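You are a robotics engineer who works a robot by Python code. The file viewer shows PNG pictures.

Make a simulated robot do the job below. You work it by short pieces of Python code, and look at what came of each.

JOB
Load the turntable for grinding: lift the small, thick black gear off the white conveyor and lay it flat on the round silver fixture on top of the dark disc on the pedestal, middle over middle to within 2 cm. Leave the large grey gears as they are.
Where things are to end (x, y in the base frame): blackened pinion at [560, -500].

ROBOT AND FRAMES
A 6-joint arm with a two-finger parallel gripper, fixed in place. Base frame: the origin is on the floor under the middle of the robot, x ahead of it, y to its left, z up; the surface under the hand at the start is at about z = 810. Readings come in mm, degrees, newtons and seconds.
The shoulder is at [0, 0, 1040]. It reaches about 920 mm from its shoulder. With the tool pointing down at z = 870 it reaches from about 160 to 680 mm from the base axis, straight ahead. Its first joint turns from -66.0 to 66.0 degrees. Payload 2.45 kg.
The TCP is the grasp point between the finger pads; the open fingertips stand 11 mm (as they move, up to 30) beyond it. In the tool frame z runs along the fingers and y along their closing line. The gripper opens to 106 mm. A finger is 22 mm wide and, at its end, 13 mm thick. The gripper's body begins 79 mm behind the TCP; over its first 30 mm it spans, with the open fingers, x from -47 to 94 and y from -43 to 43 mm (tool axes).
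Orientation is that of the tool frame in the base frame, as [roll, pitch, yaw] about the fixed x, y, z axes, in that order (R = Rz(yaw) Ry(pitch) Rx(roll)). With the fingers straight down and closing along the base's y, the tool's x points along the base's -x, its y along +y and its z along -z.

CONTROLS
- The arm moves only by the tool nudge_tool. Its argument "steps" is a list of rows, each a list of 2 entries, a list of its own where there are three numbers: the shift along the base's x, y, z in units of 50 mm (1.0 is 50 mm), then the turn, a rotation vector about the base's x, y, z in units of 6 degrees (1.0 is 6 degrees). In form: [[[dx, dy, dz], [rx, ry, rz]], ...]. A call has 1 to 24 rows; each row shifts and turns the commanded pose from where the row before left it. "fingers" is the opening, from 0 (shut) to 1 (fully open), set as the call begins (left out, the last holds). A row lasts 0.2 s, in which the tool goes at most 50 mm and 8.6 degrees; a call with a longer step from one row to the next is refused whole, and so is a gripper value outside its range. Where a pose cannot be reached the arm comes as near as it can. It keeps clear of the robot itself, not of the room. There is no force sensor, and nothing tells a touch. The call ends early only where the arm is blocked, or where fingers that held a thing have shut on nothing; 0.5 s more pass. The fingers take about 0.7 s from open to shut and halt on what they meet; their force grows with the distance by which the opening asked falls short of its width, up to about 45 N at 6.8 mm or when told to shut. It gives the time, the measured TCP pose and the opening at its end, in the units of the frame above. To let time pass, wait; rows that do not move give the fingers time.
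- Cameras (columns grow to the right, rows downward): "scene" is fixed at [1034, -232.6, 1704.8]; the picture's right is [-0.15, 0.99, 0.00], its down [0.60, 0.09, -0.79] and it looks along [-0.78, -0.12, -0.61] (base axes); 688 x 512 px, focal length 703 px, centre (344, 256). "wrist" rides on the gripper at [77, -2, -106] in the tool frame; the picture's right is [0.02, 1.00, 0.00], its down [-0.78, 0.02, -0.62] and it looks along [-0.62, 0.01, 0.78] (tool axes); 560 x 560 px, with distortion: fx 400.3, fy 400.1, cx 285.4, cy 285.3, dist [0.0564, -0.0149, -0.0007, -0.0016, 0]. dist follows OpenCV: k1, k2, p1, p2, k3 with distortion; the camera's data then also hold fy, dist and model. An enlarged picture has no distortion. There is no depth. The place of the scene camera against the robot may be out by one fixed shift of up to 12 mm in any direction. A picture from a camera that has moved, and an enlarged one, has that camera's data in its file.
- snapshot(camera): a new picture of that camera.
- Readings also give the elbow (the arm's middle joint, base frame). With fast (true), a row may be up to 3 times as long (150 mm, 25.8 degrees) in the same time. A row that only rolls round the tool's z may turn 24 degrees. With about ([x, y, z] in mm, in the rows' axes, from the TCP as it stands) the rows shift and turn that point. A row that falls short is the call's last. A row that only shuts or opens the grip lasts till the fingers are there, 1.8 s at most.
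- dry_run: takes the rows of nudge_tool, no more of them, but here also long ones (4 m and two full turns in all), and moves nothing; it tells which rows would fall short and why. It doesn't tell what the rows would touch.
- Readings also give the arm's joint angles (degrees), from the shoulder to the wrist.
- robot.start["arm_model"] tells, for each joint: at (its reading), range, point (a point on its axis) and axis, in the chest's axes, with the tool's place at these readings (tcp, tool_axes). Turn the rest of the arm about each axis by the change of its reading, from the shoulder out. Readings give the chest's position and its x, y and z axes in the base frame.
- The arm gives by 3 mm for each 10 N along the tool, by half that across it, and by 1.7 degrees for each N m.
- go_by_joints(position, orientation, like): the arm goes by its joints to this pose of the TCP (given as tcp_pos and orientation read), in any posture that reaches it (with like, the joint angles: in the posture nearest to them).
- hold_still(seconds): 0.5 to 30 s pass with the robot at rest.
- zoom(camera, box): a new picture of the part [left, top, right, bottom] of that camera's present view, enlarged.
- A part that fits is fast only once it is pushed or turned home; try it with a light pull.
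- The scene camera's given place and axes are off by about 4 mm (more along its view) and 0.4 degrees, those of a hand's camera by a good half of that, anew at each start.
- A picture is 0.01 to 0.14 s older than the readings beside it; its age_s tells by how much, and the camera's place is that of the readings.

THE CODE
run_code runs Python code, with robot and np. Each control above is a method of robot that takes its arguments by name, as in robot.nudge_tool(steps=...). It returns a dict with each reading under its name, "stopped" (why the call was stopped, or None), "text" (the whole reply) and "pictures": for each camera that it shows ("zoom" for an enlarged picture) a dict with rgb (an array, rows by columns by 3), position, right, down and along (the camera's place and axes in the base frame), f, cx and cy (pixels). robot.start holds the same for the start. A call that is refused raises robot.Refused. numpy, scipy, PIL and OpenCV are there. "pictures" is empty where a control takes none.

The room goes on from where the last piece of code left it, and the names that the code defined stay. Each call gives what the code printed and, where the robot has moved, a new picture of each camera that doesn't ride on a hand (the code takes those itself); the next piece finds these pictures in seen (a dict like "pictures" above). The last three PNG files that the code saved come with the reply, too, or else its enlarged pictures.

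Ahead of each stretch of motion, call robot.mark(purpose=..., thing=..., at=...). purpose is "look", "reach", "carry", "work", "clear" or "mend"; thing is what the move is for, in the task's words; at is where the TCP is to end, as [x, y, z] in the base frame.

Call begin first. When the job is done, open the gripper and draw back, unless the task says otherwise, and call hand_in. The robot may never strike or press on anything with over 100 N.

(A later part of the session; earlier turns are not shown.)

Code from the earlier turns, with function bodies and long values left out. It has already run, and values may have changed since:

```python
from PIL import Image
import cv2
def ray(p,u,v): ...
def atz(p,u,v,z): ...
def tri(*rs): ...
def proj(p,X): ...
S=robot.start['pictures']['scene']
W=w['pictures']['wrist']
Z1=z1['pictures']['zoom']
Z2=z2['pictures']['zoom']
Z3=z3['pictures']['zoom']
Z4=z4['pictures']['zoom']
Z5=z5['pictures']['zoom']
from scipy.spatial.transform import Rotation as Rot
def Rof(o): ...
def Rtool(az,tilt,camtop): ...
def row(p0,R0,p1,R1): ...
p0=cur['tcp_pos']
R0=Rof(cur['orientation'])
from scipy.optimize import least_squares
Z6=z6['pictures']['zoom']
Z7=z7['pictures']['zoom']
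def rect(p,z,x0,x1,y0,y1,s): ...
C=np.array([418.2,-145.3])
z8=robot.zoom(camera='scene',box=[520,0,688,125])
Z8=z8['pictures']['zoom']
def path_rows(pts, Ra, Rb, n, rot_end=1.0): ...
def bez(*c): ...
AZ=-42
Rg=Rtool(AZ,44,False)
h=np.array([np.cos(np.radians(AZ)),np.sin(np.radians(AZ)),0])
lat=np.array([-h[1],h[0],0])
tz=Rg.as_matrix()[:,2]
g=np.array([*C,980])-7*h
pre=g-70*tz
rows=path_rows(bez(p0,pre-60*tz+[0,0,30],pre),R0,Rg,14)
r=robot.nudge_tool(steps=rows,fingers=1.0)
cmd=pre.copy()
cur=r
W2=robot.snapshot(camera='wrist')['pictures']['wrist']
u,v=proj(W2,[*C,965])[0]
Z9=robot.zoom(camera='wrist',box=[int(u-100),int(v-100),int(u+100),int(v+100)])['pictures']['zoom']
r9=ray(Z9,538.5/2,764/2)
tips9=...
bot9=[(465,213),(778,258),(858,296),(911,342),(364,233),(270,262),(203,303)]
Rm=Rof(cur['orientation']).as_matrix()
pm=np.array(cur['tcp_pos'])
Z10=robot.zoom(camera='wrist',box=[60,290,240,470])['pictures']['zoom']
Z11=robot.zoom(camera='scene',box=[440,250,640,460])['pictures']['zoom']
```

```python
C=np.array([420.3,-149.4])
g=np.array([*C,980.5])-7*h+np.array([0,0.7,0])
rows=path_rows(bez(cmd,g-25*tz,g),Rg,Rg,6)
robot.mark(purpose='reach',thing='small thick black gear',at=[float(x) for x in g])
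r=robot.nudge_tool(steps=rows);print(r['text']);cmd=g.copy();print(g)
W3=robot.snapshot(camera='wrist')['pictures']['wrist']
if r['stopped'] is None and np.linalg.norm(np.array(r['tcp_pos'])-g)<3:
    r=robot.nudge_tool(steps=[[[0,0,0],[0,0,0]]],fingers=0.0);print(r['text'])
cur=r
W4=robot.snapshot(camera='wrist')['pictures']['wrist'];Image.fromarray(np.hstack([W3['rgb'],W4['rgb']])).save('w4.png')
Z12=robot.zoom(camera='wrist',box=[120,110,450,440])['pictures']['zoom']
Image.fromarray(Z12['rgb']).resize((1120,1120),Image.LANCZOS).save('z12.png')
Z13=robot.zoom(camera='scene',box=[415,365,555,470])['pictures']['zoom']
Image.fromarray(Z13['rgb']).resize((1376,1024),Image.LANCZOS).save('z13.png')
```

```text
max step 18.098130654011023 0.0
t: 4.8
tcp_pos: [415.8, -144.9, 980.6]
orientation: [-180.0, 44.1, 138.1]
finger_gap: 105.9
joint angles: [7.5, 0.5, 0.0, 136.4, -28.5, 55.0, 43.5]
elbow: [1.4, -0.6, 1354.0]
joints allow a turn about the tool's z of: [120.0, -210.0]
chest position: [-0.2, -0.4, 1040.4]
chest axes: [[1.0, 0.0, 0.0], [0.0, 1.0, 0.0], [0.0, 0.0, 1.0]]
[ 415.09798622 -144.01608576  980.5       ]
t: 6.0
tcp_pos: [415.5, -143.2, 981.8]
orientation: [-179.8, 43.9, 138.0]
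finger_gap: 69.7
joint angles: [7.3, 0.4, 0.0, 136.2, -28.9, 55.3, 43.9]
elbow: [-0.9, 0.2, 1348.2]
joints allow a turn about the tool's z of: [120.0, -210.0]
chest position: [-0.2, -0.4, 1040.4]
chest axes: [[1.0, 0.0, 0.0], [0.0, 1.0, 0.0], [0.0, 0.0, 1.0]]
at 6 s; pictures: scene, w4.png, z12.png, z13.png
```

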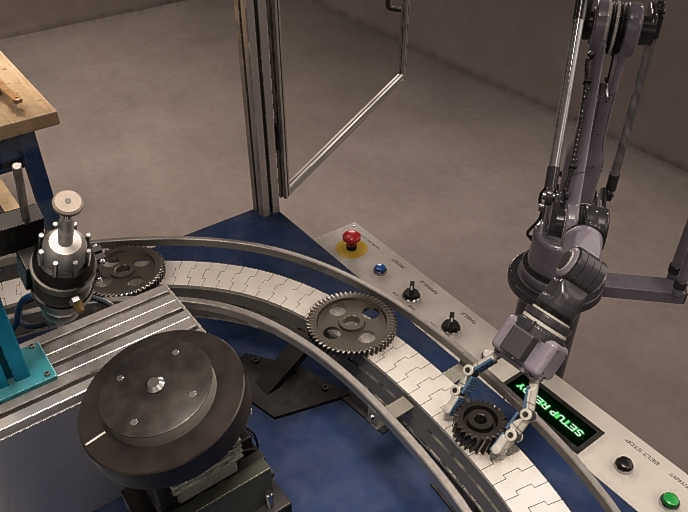

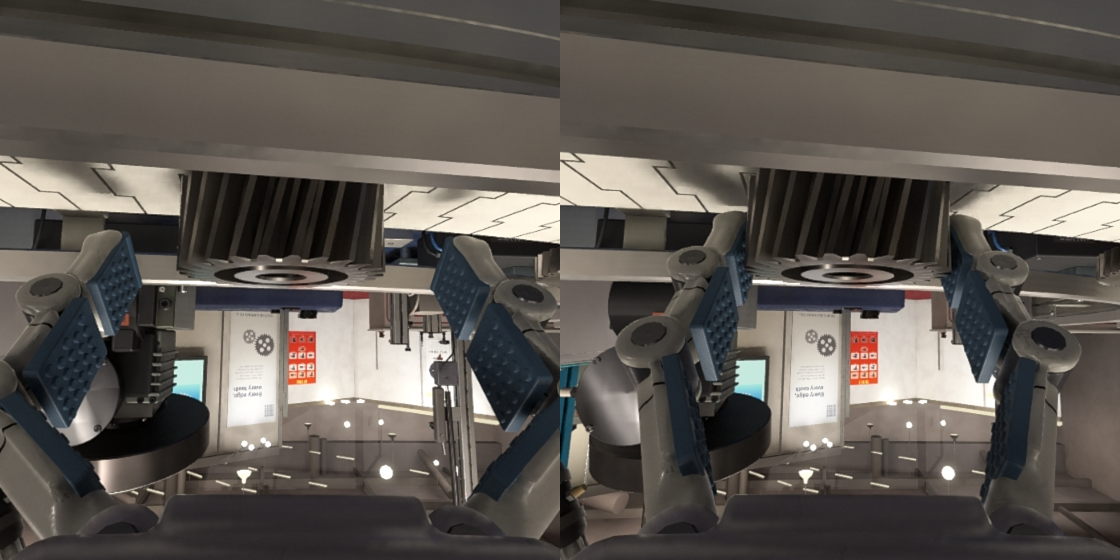

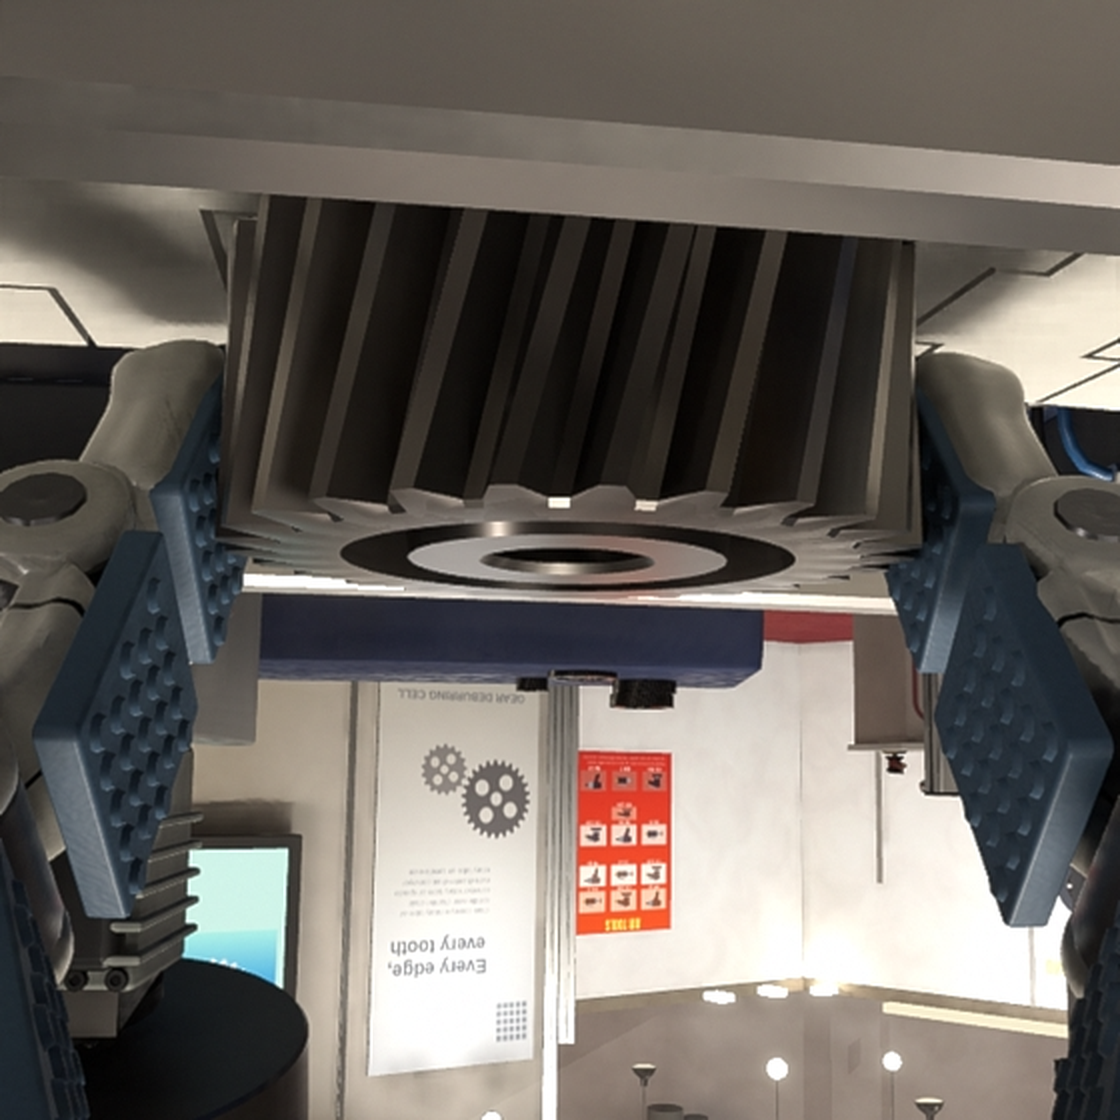

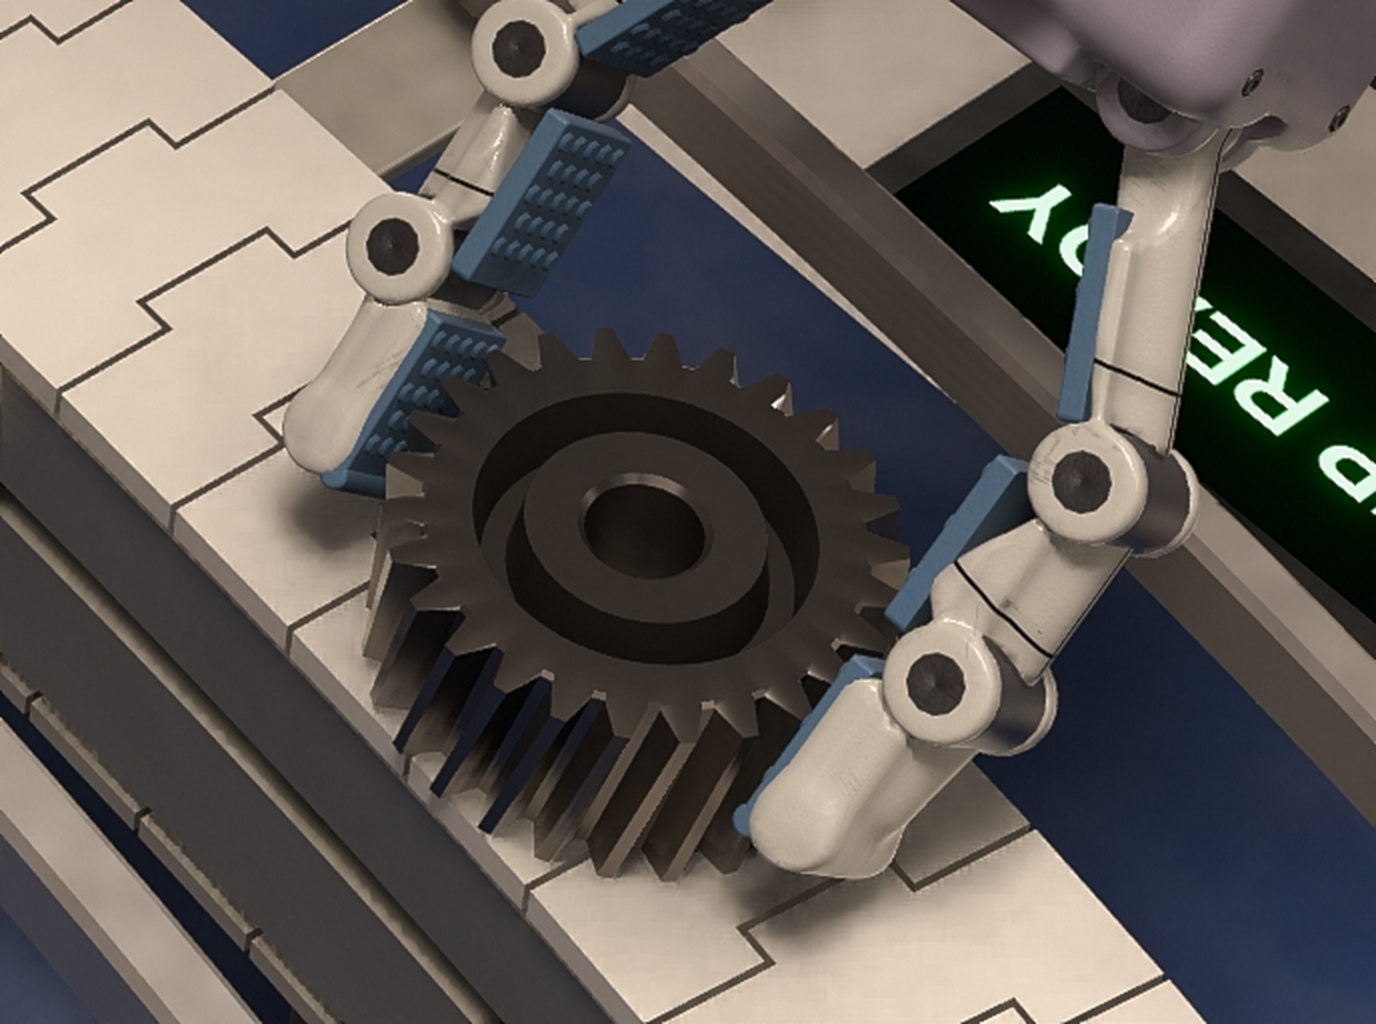

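```python
grip=cur
rimS=[(152,245),(157,210),(177,170),(210,132),(258,100),(300,85),(345,79),(390,87),(425,106),(448,135),(457,170),(452,210),(432,252),(397,291),(350,322),(300,340),(250,344),(205,333),(172,307),(156,277)]
rimW=[(225,825),(300,846),(400,857),(500,855),(600,839),(700,812),(790,767)]
def res(q):
    return np.r_[[np.linalg.norm(atz(Z2,u,v,q[2])[:2]-q[:2])-q[3] for u,v in rimS],[0.2*(np.linalg.norm(atz(Z10,u/2,v/2,q[2])[:2]-q[:2])-q[3]) for u,v in rimW]]
f=least_squares(res,[560,-500,1146,62]);print(f.x,np.round(f.fun,1))
f2=least_squares(lambda q:[np.linalg.norm(atz(Z10,u/2,v/2,q[0])[:2]-[560,-500])-f.x[3] for u,v in rimW],[1146]);print(f2.x,f2.fun)
zf=f.x[2]
bolts=[(451,72),(120,226),(552,320),(204,489)]
B=np.array([atz(Z4,u,v,zf) for u,v in bolts]);print(B,B.mean(0))
top=[(284,260),(292,240),(310,226),(332,221),(350,229),(355,243),(347,263),(328,278),(306,282),(290,275)]
base=[(272,283),(279,303),(297,314),(320,315),(348,305),(372,286),(385,262),(384,238),(372,223),(350,216)]
foot=[(297,320),(320,322),(350,311),(374,292),(387,270)]
for nm,pts in (('top',top),('base',base),('foot',foot)):
    ff=least_squares(lambda q:[np.linalg.norm(atz(Z4,u,v,q[0])[:2]-B.mean(0)[:2])-q[1] for u,v in pts],[1150,8]);print(nm,ff.x[0]-zf,ff.x[1],np.std(ff.fun))
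Z14=robot.zoom(camera='scene',box=[136,370,176,400])['pictures']['zoom']
Image.fromarray(Z14['rgb']).save('z14.png')
```

```text
[ 570.13969799 -499.20385362 1151.65303852   62.06595938] [-4.  -5.1 -5.  -2.3  1.5  3.8  5.3  4.   1.6 -1.5 -4.2 -5.3 -4.1 -1.4
  1.9  4.6  5.6  4.8  1.7 -1.4  0.6  1.   1.5  1.2 -0.8 -3.4 -2.9]
[1150.65931364] [ -5.07394232  -0.2221806    5.19087981   5.53628612  -1.6497026
 -10.67821904  -6.24174106]
[[ 521.56666523 -495.31486752 1151.65303852]
 [ 566.56754267 -540.47136663 1151.65303852]
 [ 576.23657222 -458.13003784 1151.65303852]
 [ 619.97663508 -503.58726643 1151.65303852]] [ 571.0868538  -499.37588461 1151.65303852]
top 5.539990822274149 6.591445379246138 1.137937127558675
base 1.7299431936448855 10.648336101291227 0.8954462033765431
foot -2.1760191022365234 9.006178769598726 0.9452536346195485
at 6 s; pictures: z14.png
```

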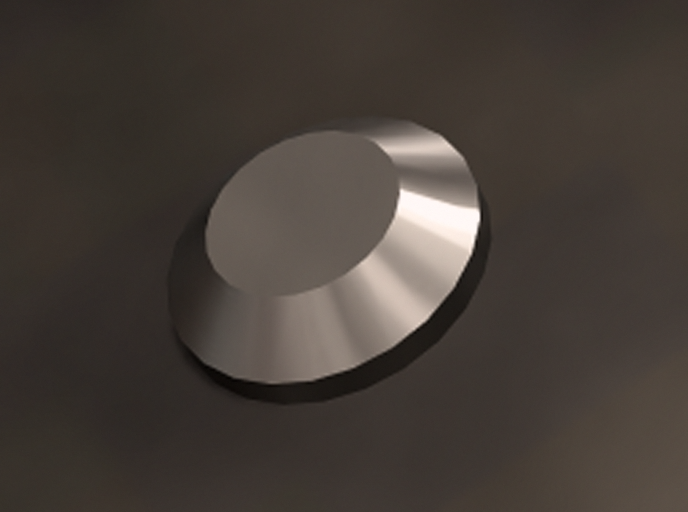

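```python
def nrm(a,b):
    n=np.array([a,b,1.]);return n/np.linalg.norm(n)
def circ(c,n,R,k=720):
    e1=np.cross([0,1,0],n);e1/=np.linalg.norm(e1);e2=np.cross(n,e1);t=np.linspace(0,2*np.pi,k+1)[:,None]
    return c+R*(np.cos(t)*e1+np.sin(t)*e2)
def dist_poly(poly,pts):
    a=poly[:-1];d=np.diff(poly,axis=0);out=[]
    for p in np.array(pts,float):
        t=np.clip(((p-a)*d).sum(1)/(d*d).sum(1),0,1);e=p-(a+t[:,None]*d);k=np.argmin((e*e).sum(1))
        out.append(np.linalg.norm(e[k])*np.sign(d[k,0]*e[k,1]-d[k,1]*e[k,0]))
    return np.array(out)
def onplane(p,u,v,c,n):
    o,d=ray(p,u,v);return o+d*((c-o)@n)/(d@n)
discTopS=[(96,310),(104,255),(130,195),(165,148),(230,96),(300,65),(380,52),(440,62),(500,95),(535,140),(546,190),(536,255),(500,322),(440,385),(370,425),(280,445),(200,435),(135,400),(105,355)]
discTopW=[(100,795),(200,819),(300,827),(400,825),(500,816),(600,802),(700,782),(800,753),(900,710),(950,675)]
discBotW=[(180,637),(300,646),(400,647),(500,641),(600,630),(700,613),(800,588),(900,551),(950,520)]
def res(q):
    c=q[:3];n=nrm(*q[3:5]);R,R2,d1,d2=q[5:9]
    return np.r_[dist_poly(proj(Z2,circ(c,n,R)),rimS),dist_poly(proj(Z10,circ(c,n,R)),np.array(rimW)/2),
      dist_poly(proj(Z2,circ(c-d1*n,n,R2)),discTopS),dist_poly(proj(Z10,circ(c-d1*n,n,R2)),np.array(discTopW)/2),dist_poly(proj(Z10,circ(c-d2*n,n,R2)),np.array(discBotW)/2)]
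f=least_squares(res,[560,-500,1146,0.05,-0.15,60,90,15,45],x_scale=[1,1,1,.01,.01,1,1,1,1]);print(np.round(f.x,3),np.round(f.fun,1))
n=nrm(*f.x[3:5]);Fc=f.x[:3];print(n,np.degrees(np.arccos(n[2])),np.degrees(np.arctan2(n[1],n[0])))
B=np.array([onplane(Z4,u,v,Fc,n) for u,v in bolts]);print(B.mean(0),np.linalg.norm(B-B.mean(0),axis=1))
def bres(q):
    nn=nrm(*q);B=np.array([onplane(Z4,u,v,Fc,nn) for u,v in bolts]);a=B[0]-B[3];b=B[1]-B[2]
    return [np.linalg.norm(a)-np.linalg.norm(b),a@b/np.linalg.norm(a)]
nb=nrm(*least_squares(bres,f.x[3:5]).x);print('bolts',nb,np.degrees(np.arccos(nb[2])),np.degrees(np.arctan2(nb[1],nb[0])))
top=[(206,237),(220,190),(265,147),(330,130),(380,146),(400,190),(385,240),(335,284),(275,296),(225,278)]
base=[(168,295),(182,342),(225,374),(280,383),(340,371),(400,338),(450,290),(479,222),(472,175),(440,133),(380,117)]
foot=[(235,394),(290,403),(350,391),(410,358),(460,308),(488,250)]
for nm,pts in (('top',top),('base',base),('foot',foot)):
    ff=least_squares(lambda q:dist_poly(proj(Z14,circ(B.mean(0)+q[0]*n,n,q[1])),pts),[3,8]);print(nm,ff.x,np.std(ff.fun))
Z15=robot.zoom(camera='wrist',box=[10,330,230,550])['pictures']['zoom']
im=cv2.resize(Z15['rgb'],(1120,1120),interpolation=cv2.INTER_CUBIC)
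for c_,R_ in ((Fc,f.x[5]),(Fc-f.x[7]*n,f.x[6]),(Fc-f.x[8]*n,f.x[6])):
    for q in proj(Z15,circ(c_,n,R_,90))*2: cv2.circle(im,(int(q[0]),int(q[1])),2,(0,255,0),-1)
Image.fromarray(im[::-1,::-1].copy()).save('z15.png')
```

```text
[ 5.64299e+02 -5.03666e+02  1.14247e+03  1.55000e-01 -1.19000e-01
  6.09490e+01  9.12460e+01  1.91800e+01  4.91710e+01] [-0.   1.9  2.5  3.4  3.3  2.4  1.9 -0.1 -0.6 -0.8 -0.7 -0.5 -0.2 -0.3
 -0.7 -0.4 -0.3  0.1 -0.5 -0.4  2.1  3.5  2.1  0.7  1.   0.6  0.9 -1.
 -2.3 -1.3  0.4  0.7  0.  -0.1 -2.1 -2.4  0.2  0.6  1.   1.1  3.4  3.
  0.1 -2.8 -0.8 -0.6  0.8 -1.1 -1.6 -1.1 -0.4 -0.3 -0.6 -0.7 -1.  -1.2
  1.4  0.8 -0.2 -0.4 -0.7 -0.7 -0.3 -0.1  0.3]
[ 0.15255579 -0.11703502  0.98134068] 11.085700485920137 -37.494052240126265
[ 563.76763861 -503.95732276 1142.51759536] [44.90782967 44.73579769 44.64173224 44.96947159]
bolts [ 0.145498   -0.12779293  0.98107049] 11.165928154917664 -41.29329048435827
top [6.48658794 6.52751855] 1.5798480714267957
base [ 2.52851912 10.46424923] 2.2053203032953586
foot [ 1.06482645 10.95396434] 2.152067407739789
at 6 s; pictures: z15.png
```

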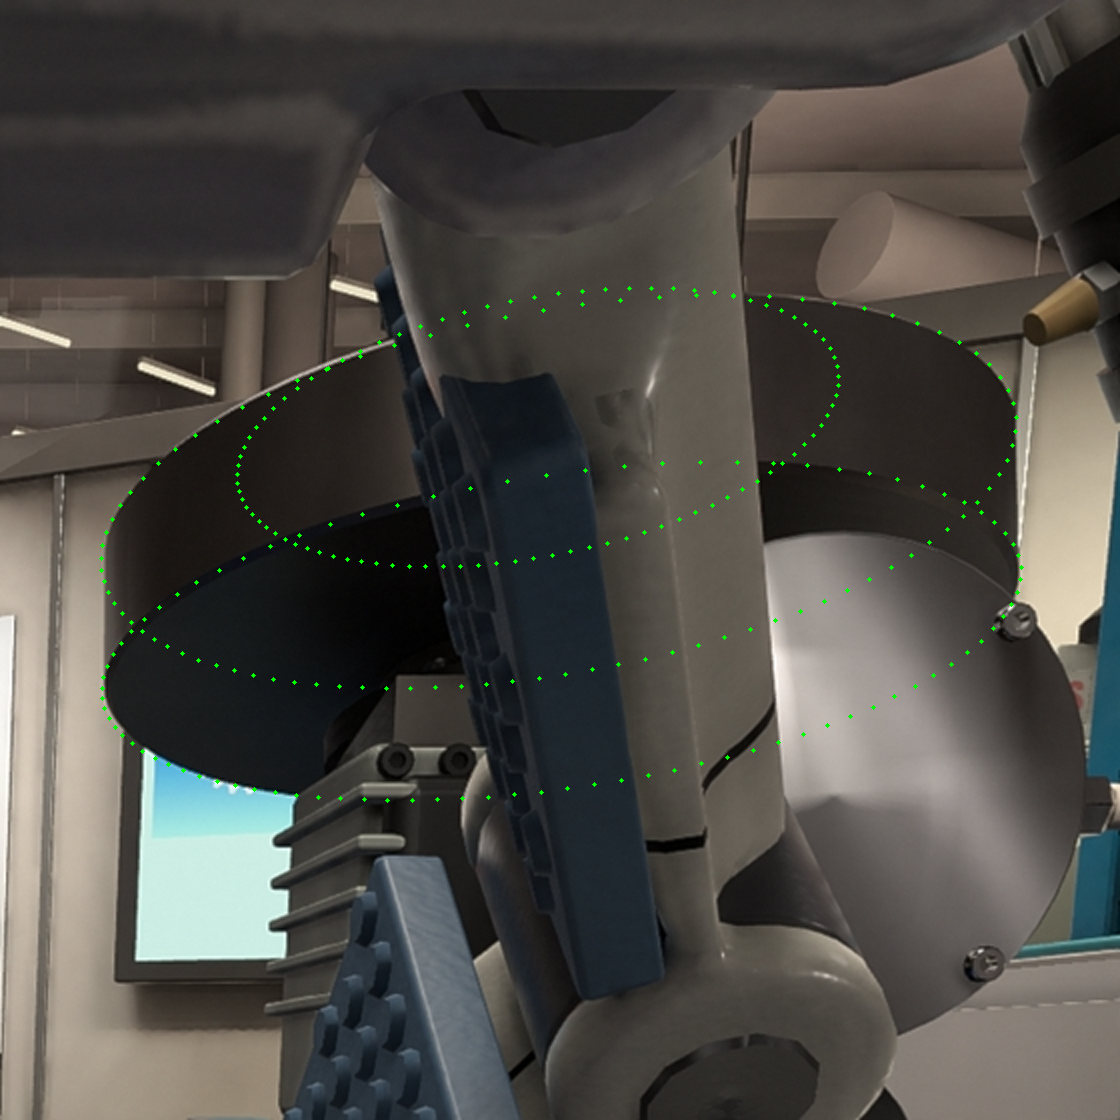

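```python
n=nrm(0.151,-0.125)
Rt=Rot.from_rotvec(np.cross([0,0,1],n)/np.linalg.norm(np.cross([0,0,1],n))*np.arccos(n[2]))
print('panel',tri(ray(S,625,463),ray(W,379,62)))
for t in (44,50,52,53,54,55,57):
    R2=Rtool(AZ,t,False);g2=np.array([*C,978])-8.5*h;Rp=Rt*R2
    pl=Fc+Rt.apply(g2-np.array([*C,949.5]))
    out=[]
    for hv in (0,20,30):
        way=[(cmd,Rg),(g2,R2),(g2+[0,0,80],R2),(pl-120*h+[0,0,50],Rp),(pl+hv*n,Rp),(pl,Rp)]
        out.append(robot.dry_run(steps=[row(*a,*b) for a,b in zip(way,way[1:])])['text'][:110])
    print(t,np.round(pl),out)
```

```text
panel (array([305.42534904,  99.48569578, 780.15187317]), [np.float64(2.150435259745508), np.float64(2.1504352597455005)])
44 [ 562. -502. 1172.] ['would fall short: row 4, 5 (row 4: the arm is stretched; short by 37.0 mm and 0.0 degrees; no clear posture re', 'would fall short: row 4, 5 (row 4: the arm is stretched; short by 51.0 mm and 0.0 degrees; no clear posture re', 'would fall short: row 4, 5 (row 4: the arm is stretched; short by 58.0 mm and 0.0 degrees; no clear posture re']
50 [ 562. -502. 1172.] ['every row is in reach', 'would fall short: row 4 (row 4: the arm is stretched; short by 16.0 mm and 0.0 degrees; another posture of the', 'would fall short: row 4 (row 4: the arm is stretched; short by 25.0 mm and 0.0 degrees; another posture of the']
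52 [ 562. -502. 1172.] ['every row is in reach', 'would fall short: row 4 (row 4: the arm is stretched; short by 5.0 mm and 0.0 degrees; another posture of the ', 'would fall short: row 4 (row 4: the arm is stretched; short by 14.0 mm and 0.0 degrees; another posture of the']
53 [ 562. -502. 1172.] ['every row is in reach', 'every row is in reach', 'would fall short: row 4 (row 4: the arm is stretched; short by 8.0 mm and 0.0 degrees; another posture of the ']
54 [ 562. -502. 1172.] ['every row is in reach', 'every row is in reach', 'every row is in reach']
55 [ 562. -502. 1172.] ['every row is in reach', 'every row is in reach', 'every row is in reach']
57 [ 562. -502. 1172.] ['every row is in reach', 'every row is in reach', 'every row is in reach']
at 6 s; pictures: scene
```

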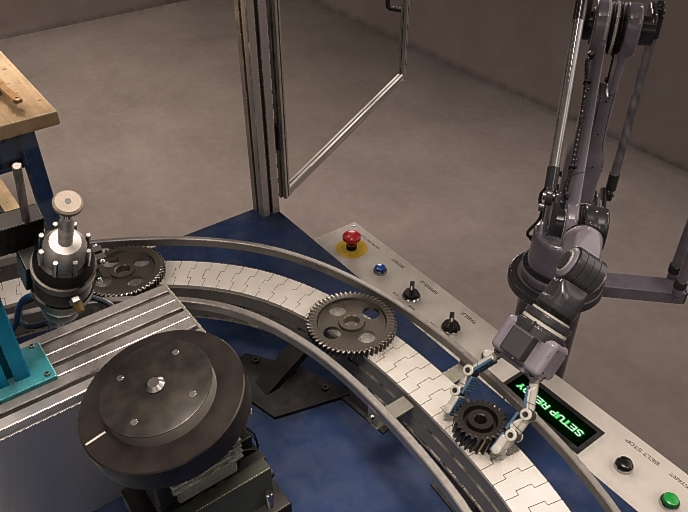

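```python
Rm=Rof(grip['orientation']).as_matrix();pm=np.array(grip['tcp_pos'])
def sym(p,a,b,wd,Rm,pm):
    o,d1=ray(p,*a);_,d2=ray(p,*b)
    t=np.linalg.lstsq(np.stack([-d1,d2],1),Rm[:,1]*wd,rcond=None)[0]
    return o+(d1*t[0]+d2*t[1])/2
for nm,a,b in (('rear-low',(175,490),(965,497)),('rear-up',(212,660),(925,668)),('tip-low',(219,380),(921,387))):
    X=sym(Z12,np.array(a)/2,np.array(b)/2,71,Rm,pm);print(nm,np.round(Rm.T@(X-pm),1))
ring=[(341,552),(400,531),(480,522),(570,521),(660,526),(740,539),(794,561),(740,581),(660,589),(570,590),(480,586),(400,574)]
ring9=[(275,752),(340,692),(440,666),(540,661),(640,669),(740,699),(801,760),(750,815),(650,842),(540,849),(430,839),(330,808)]
P=np.array([atz(Z9,u/2,v/2,980.5)[:2] for u,v in ring9]);fr=least_squares(lambda c:np.linalg.norm(P-c[:2],axis=1)-c[2],[417,-145,22]);print(fr.x);Rring=fr.x[2]
ff=least_squares(lambda q:dist_poly(proj(Z12,circ(q,np.array([0,0,1.]),Rring)),np.array(ring)/2),[420,-149,980]);print(ff.x,np.std(ff.fun),np.round(Rm.T@(ff.x-pm),1),(ff.x-pm)@h,(ff.x-pm)@lat)
print(atz(Z13,646/2,526/2,979.5),atz(Z1,342,214,979.5))
```

```text
rear-low [ 8.   0.4 -3.1]
rear-up [-12.8   0.8  -2.6]
tip-low [ 8.   0.5 16.6]
[ 423.29991754 -152.18633264   22.9487785 ]
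[ 423.97796093 -150.266421    981.6915951 ] 0.6265429929035443 [-7.9  0.4  7.7] 11.028711368702526 0.42148893901460494
[ 419.80842974 -144.49310308  979.5       ] [ 417.81629485 -145.81267454  979.5       ]
at 6 s; pictures: none, as the robot has not moved
```

```python
C=np.array([421.6,-148.7])
R2=Rtool(AZ,55,False);g2=np.array([*C,977.2])-8.2*h+np.array([-0.4,0.7,0])
rows=[[[0,0,0],[0,0,0]]]*2+path_rows([cmd,g2],Rg,R2,4)
print(robot.dry_run(steps=rows)['text'])
robot.mark(purpose='mend',thing='small thick black gear',at=[float(x) for x in g2])
r=robot.nudge_tool(steps=rows,fingers=0.8);print(r['text']);print(g2);cmd=g2.copy()
if r['stopped'] is None and np.linalg.norm(np.array(r['tcp_pos'])-g2)<3.5:
    r=robot.nudge_tool(steps=[[[0,0,0],[0,0,0]]],fingers=0.0);print(r['text'])
cur=grip=r
Z16=robot.zoom(camera='wrist',box=[120,110,450,440])['pictures']['zoom']
Image.fromarray(Z16['rgb']).resize((1120,1120),Image.LANCZOS).save('z16.png')
Z17=robot.zoom(camera='scene',box=[415,365,555,470])['pictures']['zoom']
Image.fromarray(Z17['rgb']).resize((1376,1024),Image.LANCZOS).save('z17.png')
```

```text
max step 1.2820367874817191 3.8890872965260206
every row is in reach
t: 7.9
tcp_pos: [414.8, -142.4, 977.9]
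orientation: [180.0, 55.1, 138.0]
finger_gap: 85.3
joint angles: [3.9, 4.6, 0.0, 147.9, -41.6, 49.8, 54.0]
elbow: [24.7, -0.8, 1353.4]
joints allow a turn about the tool's z of: [110.0, -220.0]
chest position: [-0.2, -0.4, 1040.4]
chest axes: [[1.0, 0.0, 0.0], [0.0, 1.0, 0.0], [0.0, 0.0, 1.0]]
[ 415.10621243 -142.51312903  977.2       ]
t: 9.0
tcp_pos: [414.7, -142.4, 978.1]
orientation: [179.9, 55.1, 137.9]
finger_gap: 69.9
joint angles: [3.9, 4.5, 0.0, 147.8, -41.5, 49.8, 53.9]
elbow: [25.6, -2.8, 1352.3]
joints allow a turn about the tool's z of: [110.0, -220.0]
chest position: [-0.2, -0.4, 1040.4]
chest axes: [[1.0, 0.0, 0.0], [0.0, 1.0, 0.0], [0.0, 0.0, 1.0]]
at 9 s; pictures: scene, z16.png, z17.png
```

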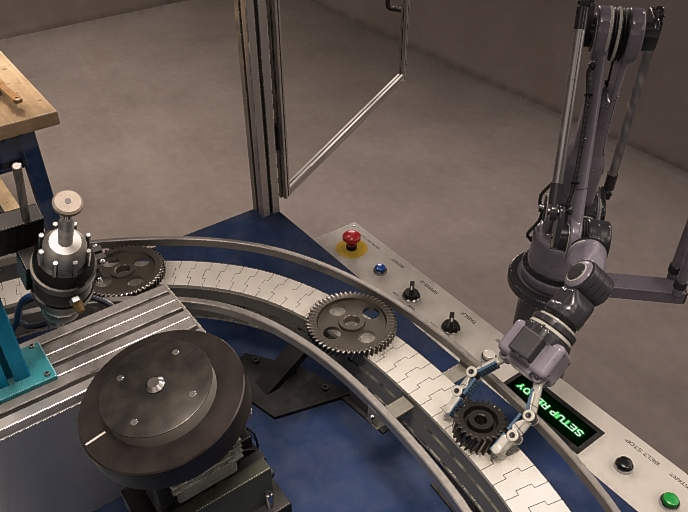

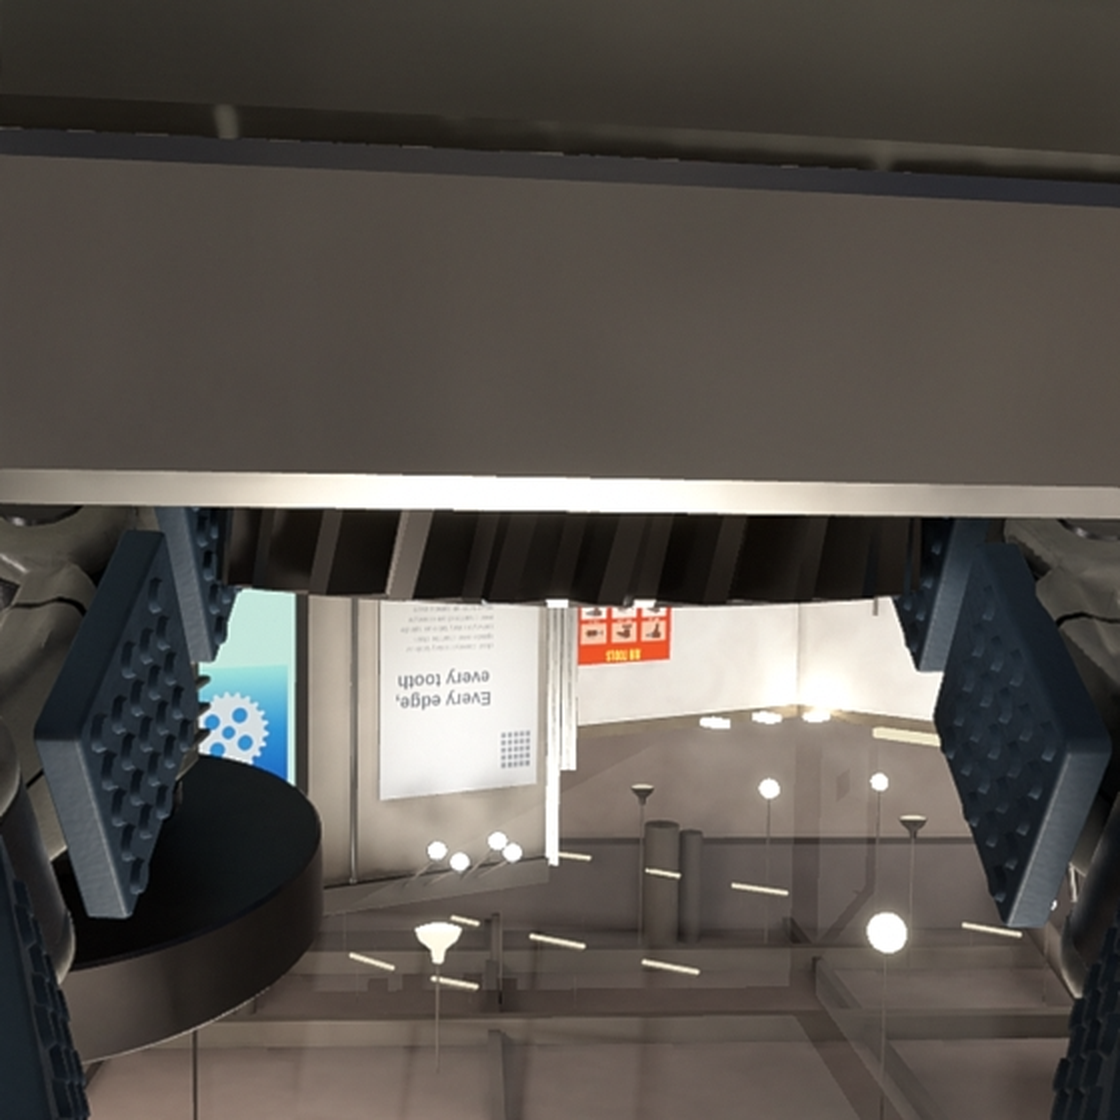

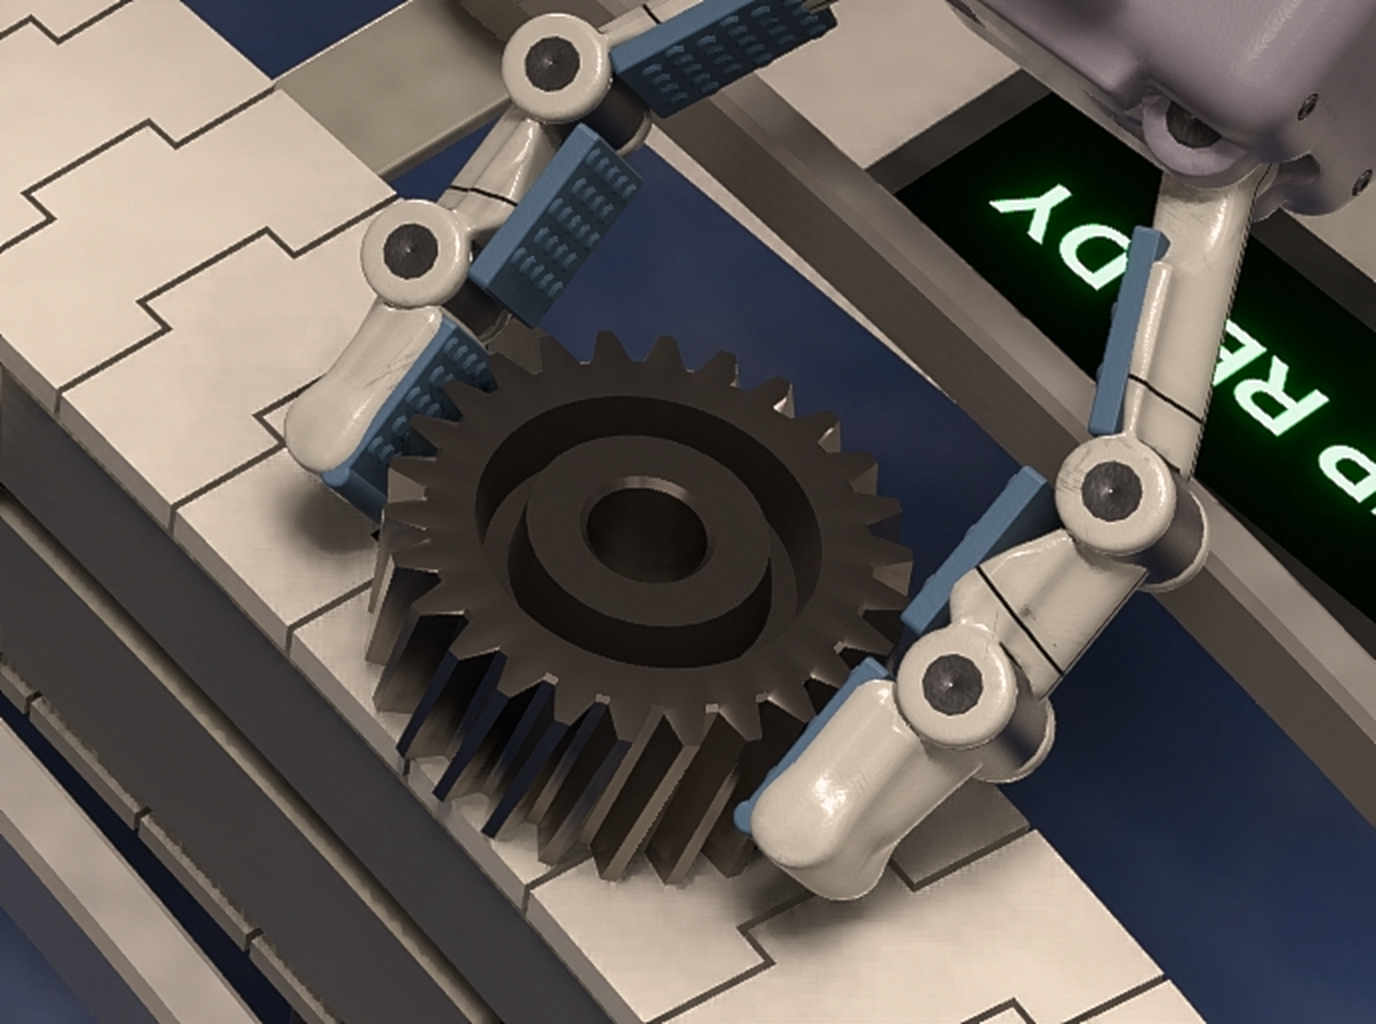

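```python
noz,e=tri(ray(Z15,(1119-1035)/2,(1119-325)/2),ray(Z5,155,308));print('nozzle',noz,e,'lateral',noz@lat)
Rp=Rt*R2
Ft=np.array([563,-504,1142.])
pl=Ft+Rt.apply(np.array(grip['tcp_pos'])-np.array([*C,949.8]))
hov=pl+23*n-4*h
path=bez(cmd,cmd+[0,0,150],cmd+[15,-40,260],hov+[-70,110,45],hov)
rows=path_rows(path,R2,Rp,22)
# clearance of pinion underside and camera corner over the turntable
P=cmd.copy();R=R2;loc=R2.inv().apply(circ(np.array([*C,949.8]),np.array([0,0,1.]),36,24)-cmd)
cam=np.array([[94,y,z] for y in(-43,0,43) for z in(-79,-130)])
worst=1e9
for a,b in rows:
    P=P+50*np.array(a);R=Rot.from_rotvec(np.radians(6*np.array(b)))*R
    o=[]
    for L in(loc,cam):
        X=P+R.apply(L)-Ft;hh=X@n;rr=np.linalg.norm(X-np.outer(hh,n),axis=1)
        o.append(min(np.hypot(np.maximum(rr-62,0),np.maximum(hh,0)).min(),np.hypot(np.maximum(rr-92,0),np.maximum(hh+19,0)).min()))
    worst=min(worst,*o)
    print(np.round(P),np.round(o))
d=robot.dry_run(steps=rows);print(d['text'])
if d['text'].startswith('every') and worst>18 and abs(noz@lat)>130:
    robot.mark(purpose='carry',thing='small thick black gear',at=[float(x) for x in pl])
    r=robot.nudge_tool(steps=rows);print(r['text'],hov,Rp.as_euler('xyz',degrees=True));cmd=hov.copy();cur=r
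    Z18=robot.zoom(camera='wrist',box=[85,0,485,400])['pictures']['zoom']
    Image.fromarray(Z18['rgb']).resize((1120,1120),Image.LANCZOS).save('z18.png')
    Z19=robot.zoom(camera='scene',box=[70,305,260,450])['pictures']['zoom']
    Image.fromarray(Z19['rgb']).resize((1376,1024),Image.LANCZOS).save('z19.png')
```

```text
nozzle [ 499.51082411 -608.10390982 1175.94049504] [np.float64(0.5345842173965273), np.float64(0.5345842173965986)] lateral -117.67129331214926
max step 38.60038424036355 0.7891929170512672
[ 415. -143.  980.] [218. 352.]
[ 415. -143.  988.] [219. 353.]
[ 415. -143. 1002.] [221. 355.]
[ 416. -144. 1020.] [223. 358.]
[ 417. -146. 1043.] [225. 360.]
[ 418. -151. 1070.] [224. 361.]
[ 421. -160. 1100.] [220. 357.]
[ 426. -175. 1130.] [210. 349.]
[ 433. -197. 1158.] [193. 333.]
[ 443. -225. 1181.] [168. 310.]
[ 454. -258. 1198.] [137. 281.]
[ 467. -292. 1210.] [105. 249.]
[ 480. -327. 1216.] [ 75. 217.]
[ 493. -361. 1218.] [ 52. 187.]
[ 506. -392. 1217.] [ 39. 158.]
[ 518. -421. 1215.] [ 28. 133.]
[ 530. -445. 1211.] [ 28. 110.]
[ 540. -466. 1206.] [27. 90.]
[ 549. -481. 1201.] [26. 75.]
[ 555. -493. 1198.] [24. 64.]
[ 559. -499. 1195.] [24. 57.]
[ 561. -501. 1194.] [23. 55.]
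every row is in reach
at 9 s; pictures: scene
```

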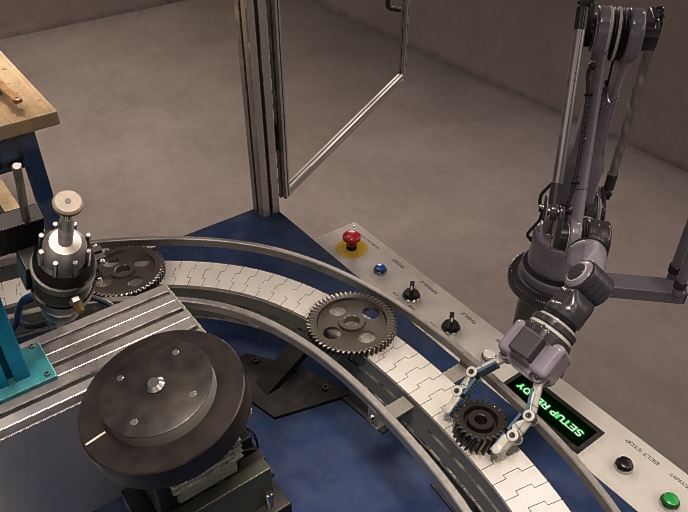

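```python
for z in (1170,1200,1230): print(z,np.round(atz(Z5,196,215,z)),round(atz(Z5,196,215,z)@lat),round(atz(Z5,182,250,z)@lat))
robot.mark(purpose='carry',thing='small thick black gear',at=[float(x) for x in pl])
r=robot.nudge_tool(steps=rows);print(r['text'],hov,Rp.as_euler('xyz',degrees=True));cmd=hov.copy();cur=r
Z18=robot.zoom(camera='wrist',box=[85,0,485,400])['pictures']['zoom']
Image.fromarray(Z18['rgb']).resize((1120,1120),Image.LANCZOS).save('z18.png')
Z19=robot.zoom(camera='scene',box=[70,305,260,450])['pictures']['zoom']
Image.fromarray(Z19['rgb']).resize((1376,1024),Image.LANCZOS).save('z19.png')
```

```text
1170 [ 406. -625. 1170.] -193 -165
1200 [ 441. -603. 1200.] -153 -127
1230 [ 476. -581. 1230.] -113 -88
t: 13.7
tcp_pos: [562.4, -501.6, 1193.3]
orientation: [-179.6, 44.1, 138.2]
finger_gap: 69.9
joint angles: [41.7, 46.6, 0.0, 69.2, -0.7, 46.0, 0.5]
elbow: [167.5, -151.5, 1253.9]
joints allow a turn about the tool's z of: [170.0, -170.0]
chest position: [-0.1, -0.5, 1040.4]
chest axes: [[1.0, 0.0, -0.0001], [0.0, 1.0, 0.0001], [0.0001, -0.0001, 1.0]] [ 560.86330983 -501.42735931 1194.13713166] [-179.36419279   43.91677666  138.48544244]
at 14 s; pictures: scene, z18.png, z19.png
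```

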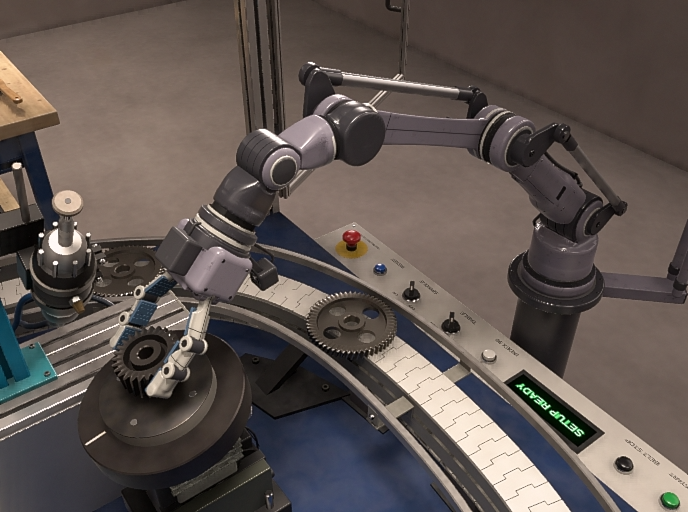

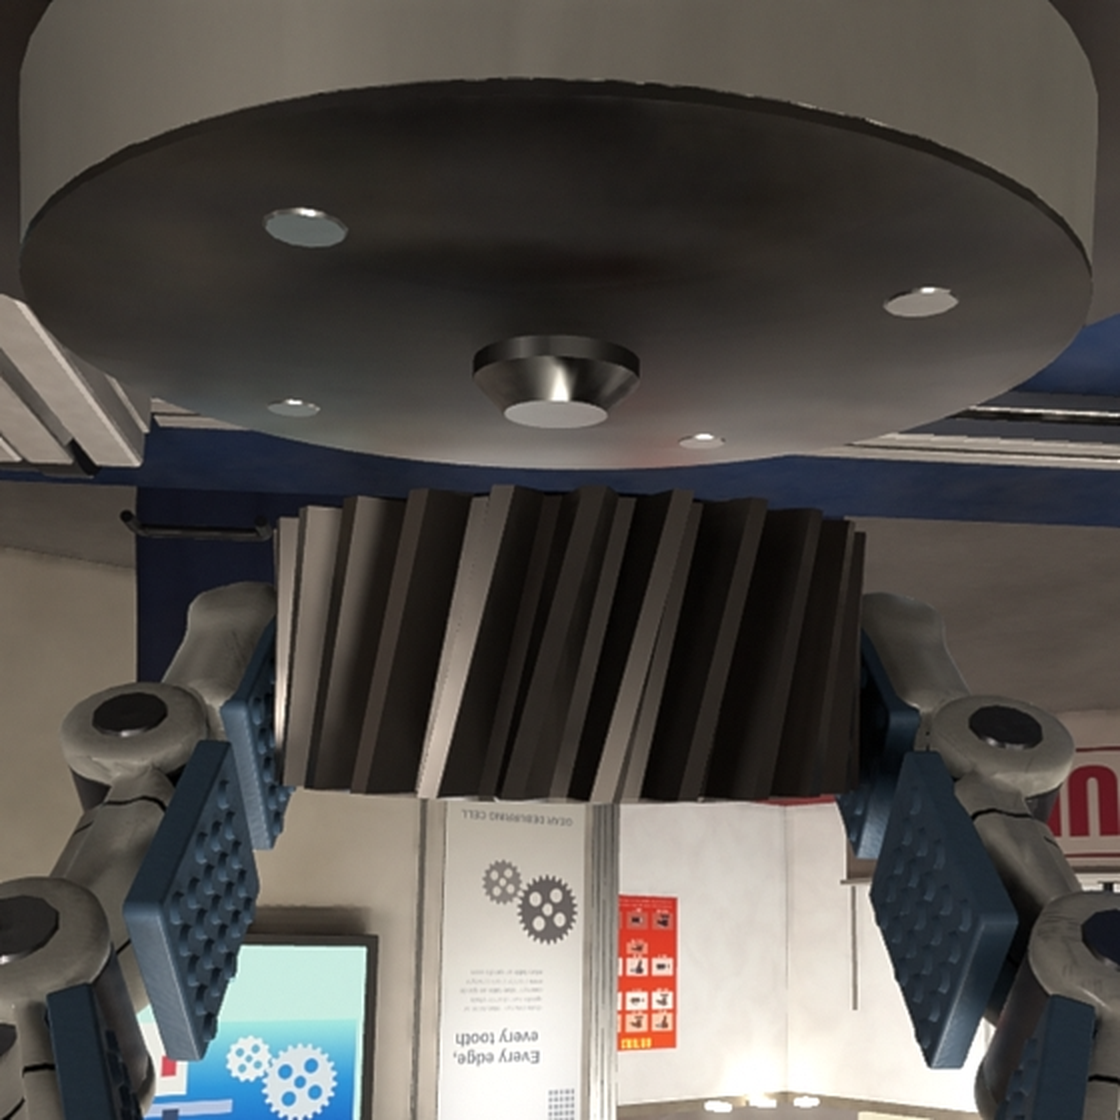

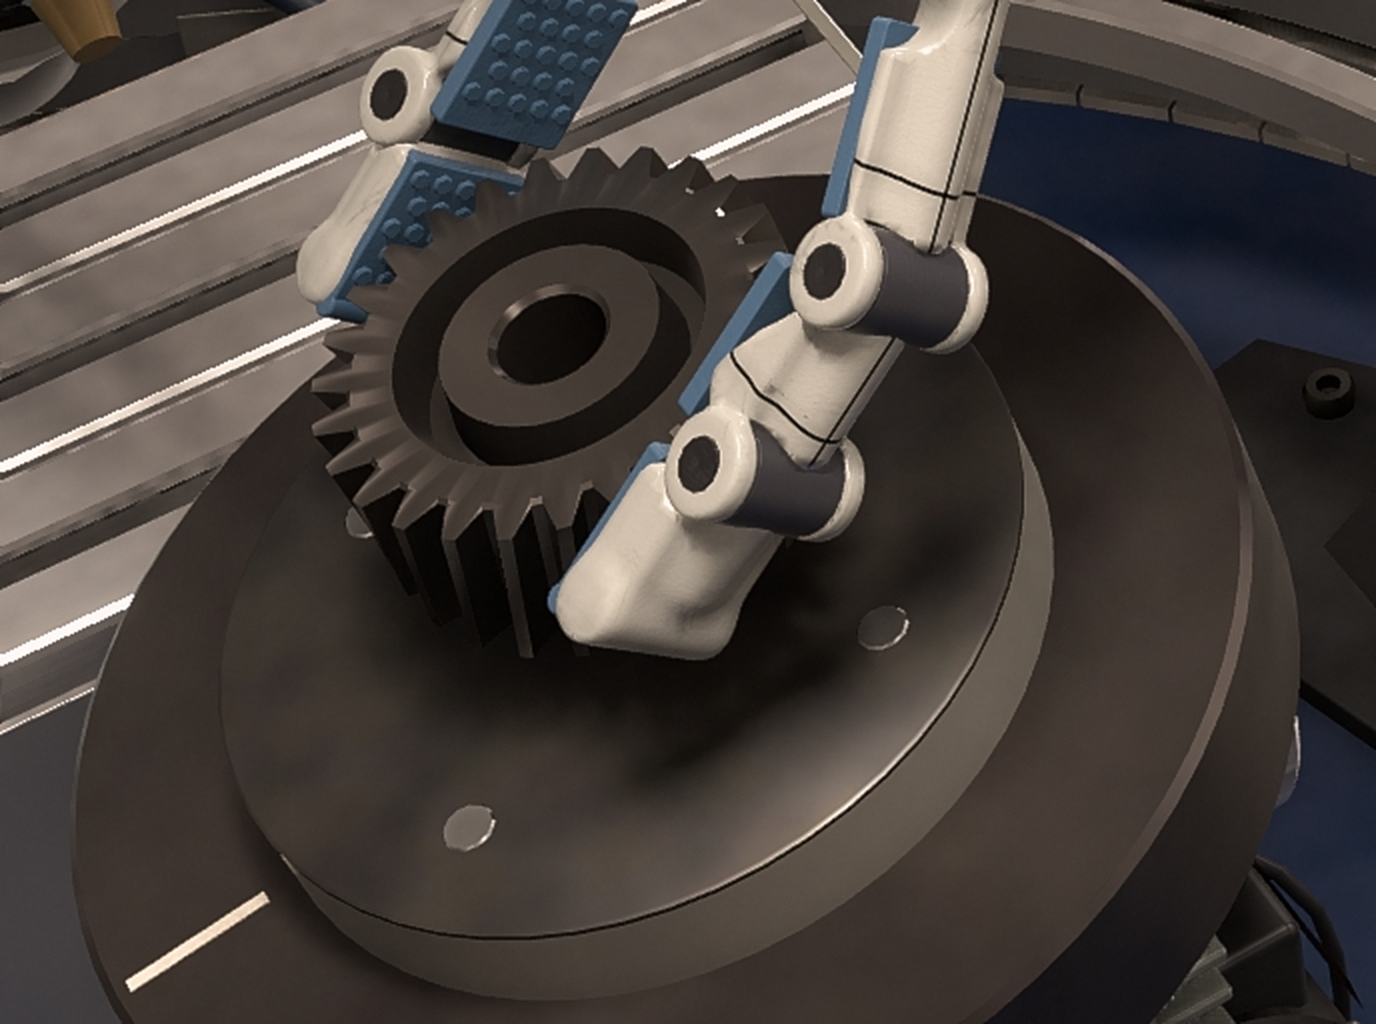

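```python
bw=[(305,229),(294,409),(921,304),(701,442)]
Bs=[tri(ray(Z4,*a),ray(Z18,b[0]/2,b[1]/2)) for a,b in zip(bolts,bw)]
for b in Bs: print(np.round(b[0],1),np.round(b[1],2))
B=np.array([b[0] for b in Bs]);Bc=B.mean(0);nf=np.linalg.svd(B-Bc)[2][2];nf*=np.sign(nf[2]);print(Bc,nf,np.degrees(np.arccos(nf[2])),np.linalg.norm(B-Bc,axis=1))
bt=tri(ray(Z14,303,213),ray(Z18,556/2,414.5/2));print('boss top',bt,(bt[0]-Bc)@nf)
Z20=robot.zoom(camera='scene',box=[88,312,202,397])['pictures']['zoom']
Z21=robot.zoom(camera='wrist',box=[170,90,400,320])['pictures']['zoom']
def gam(p,g=0.6): return (255*(p['rgb']/255.)**g).astype(np.uint8)
Image.fromarray(gam(Z20)).resize((1376,1024),Image.LANCZOS).save('z20.png');Image.fromarray(gam(Z21)).resize((1120,1120),Image.LANCZOS).save('z21.png')
```

```text
[ 520.5 -496.6 1151.7] [1.32 1.32]
[ 555.5 -548.2 1139.7] [1.04 1.04]
[ 572.6 -461.2 1148.1] [1.55 1.55]
[ 607.4 -512.7 1136. ] [1.39 1.39]
[ 563.95706303 -504.70002899 1143.87091726] [ 0.15413738 -0.12554788  0.98004051] 11.466672124406921 [44.94204301 44.5289335  44.50679634 44.83346298]
boss top (array([ 564.71934127, -505.54152248, 1149.89292916]), [np.float64(1.2508246775659624), np.float64(1.250824677565888)]) 6.124958901651316
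at 14 s; pictures: z20.png, z21.png
```

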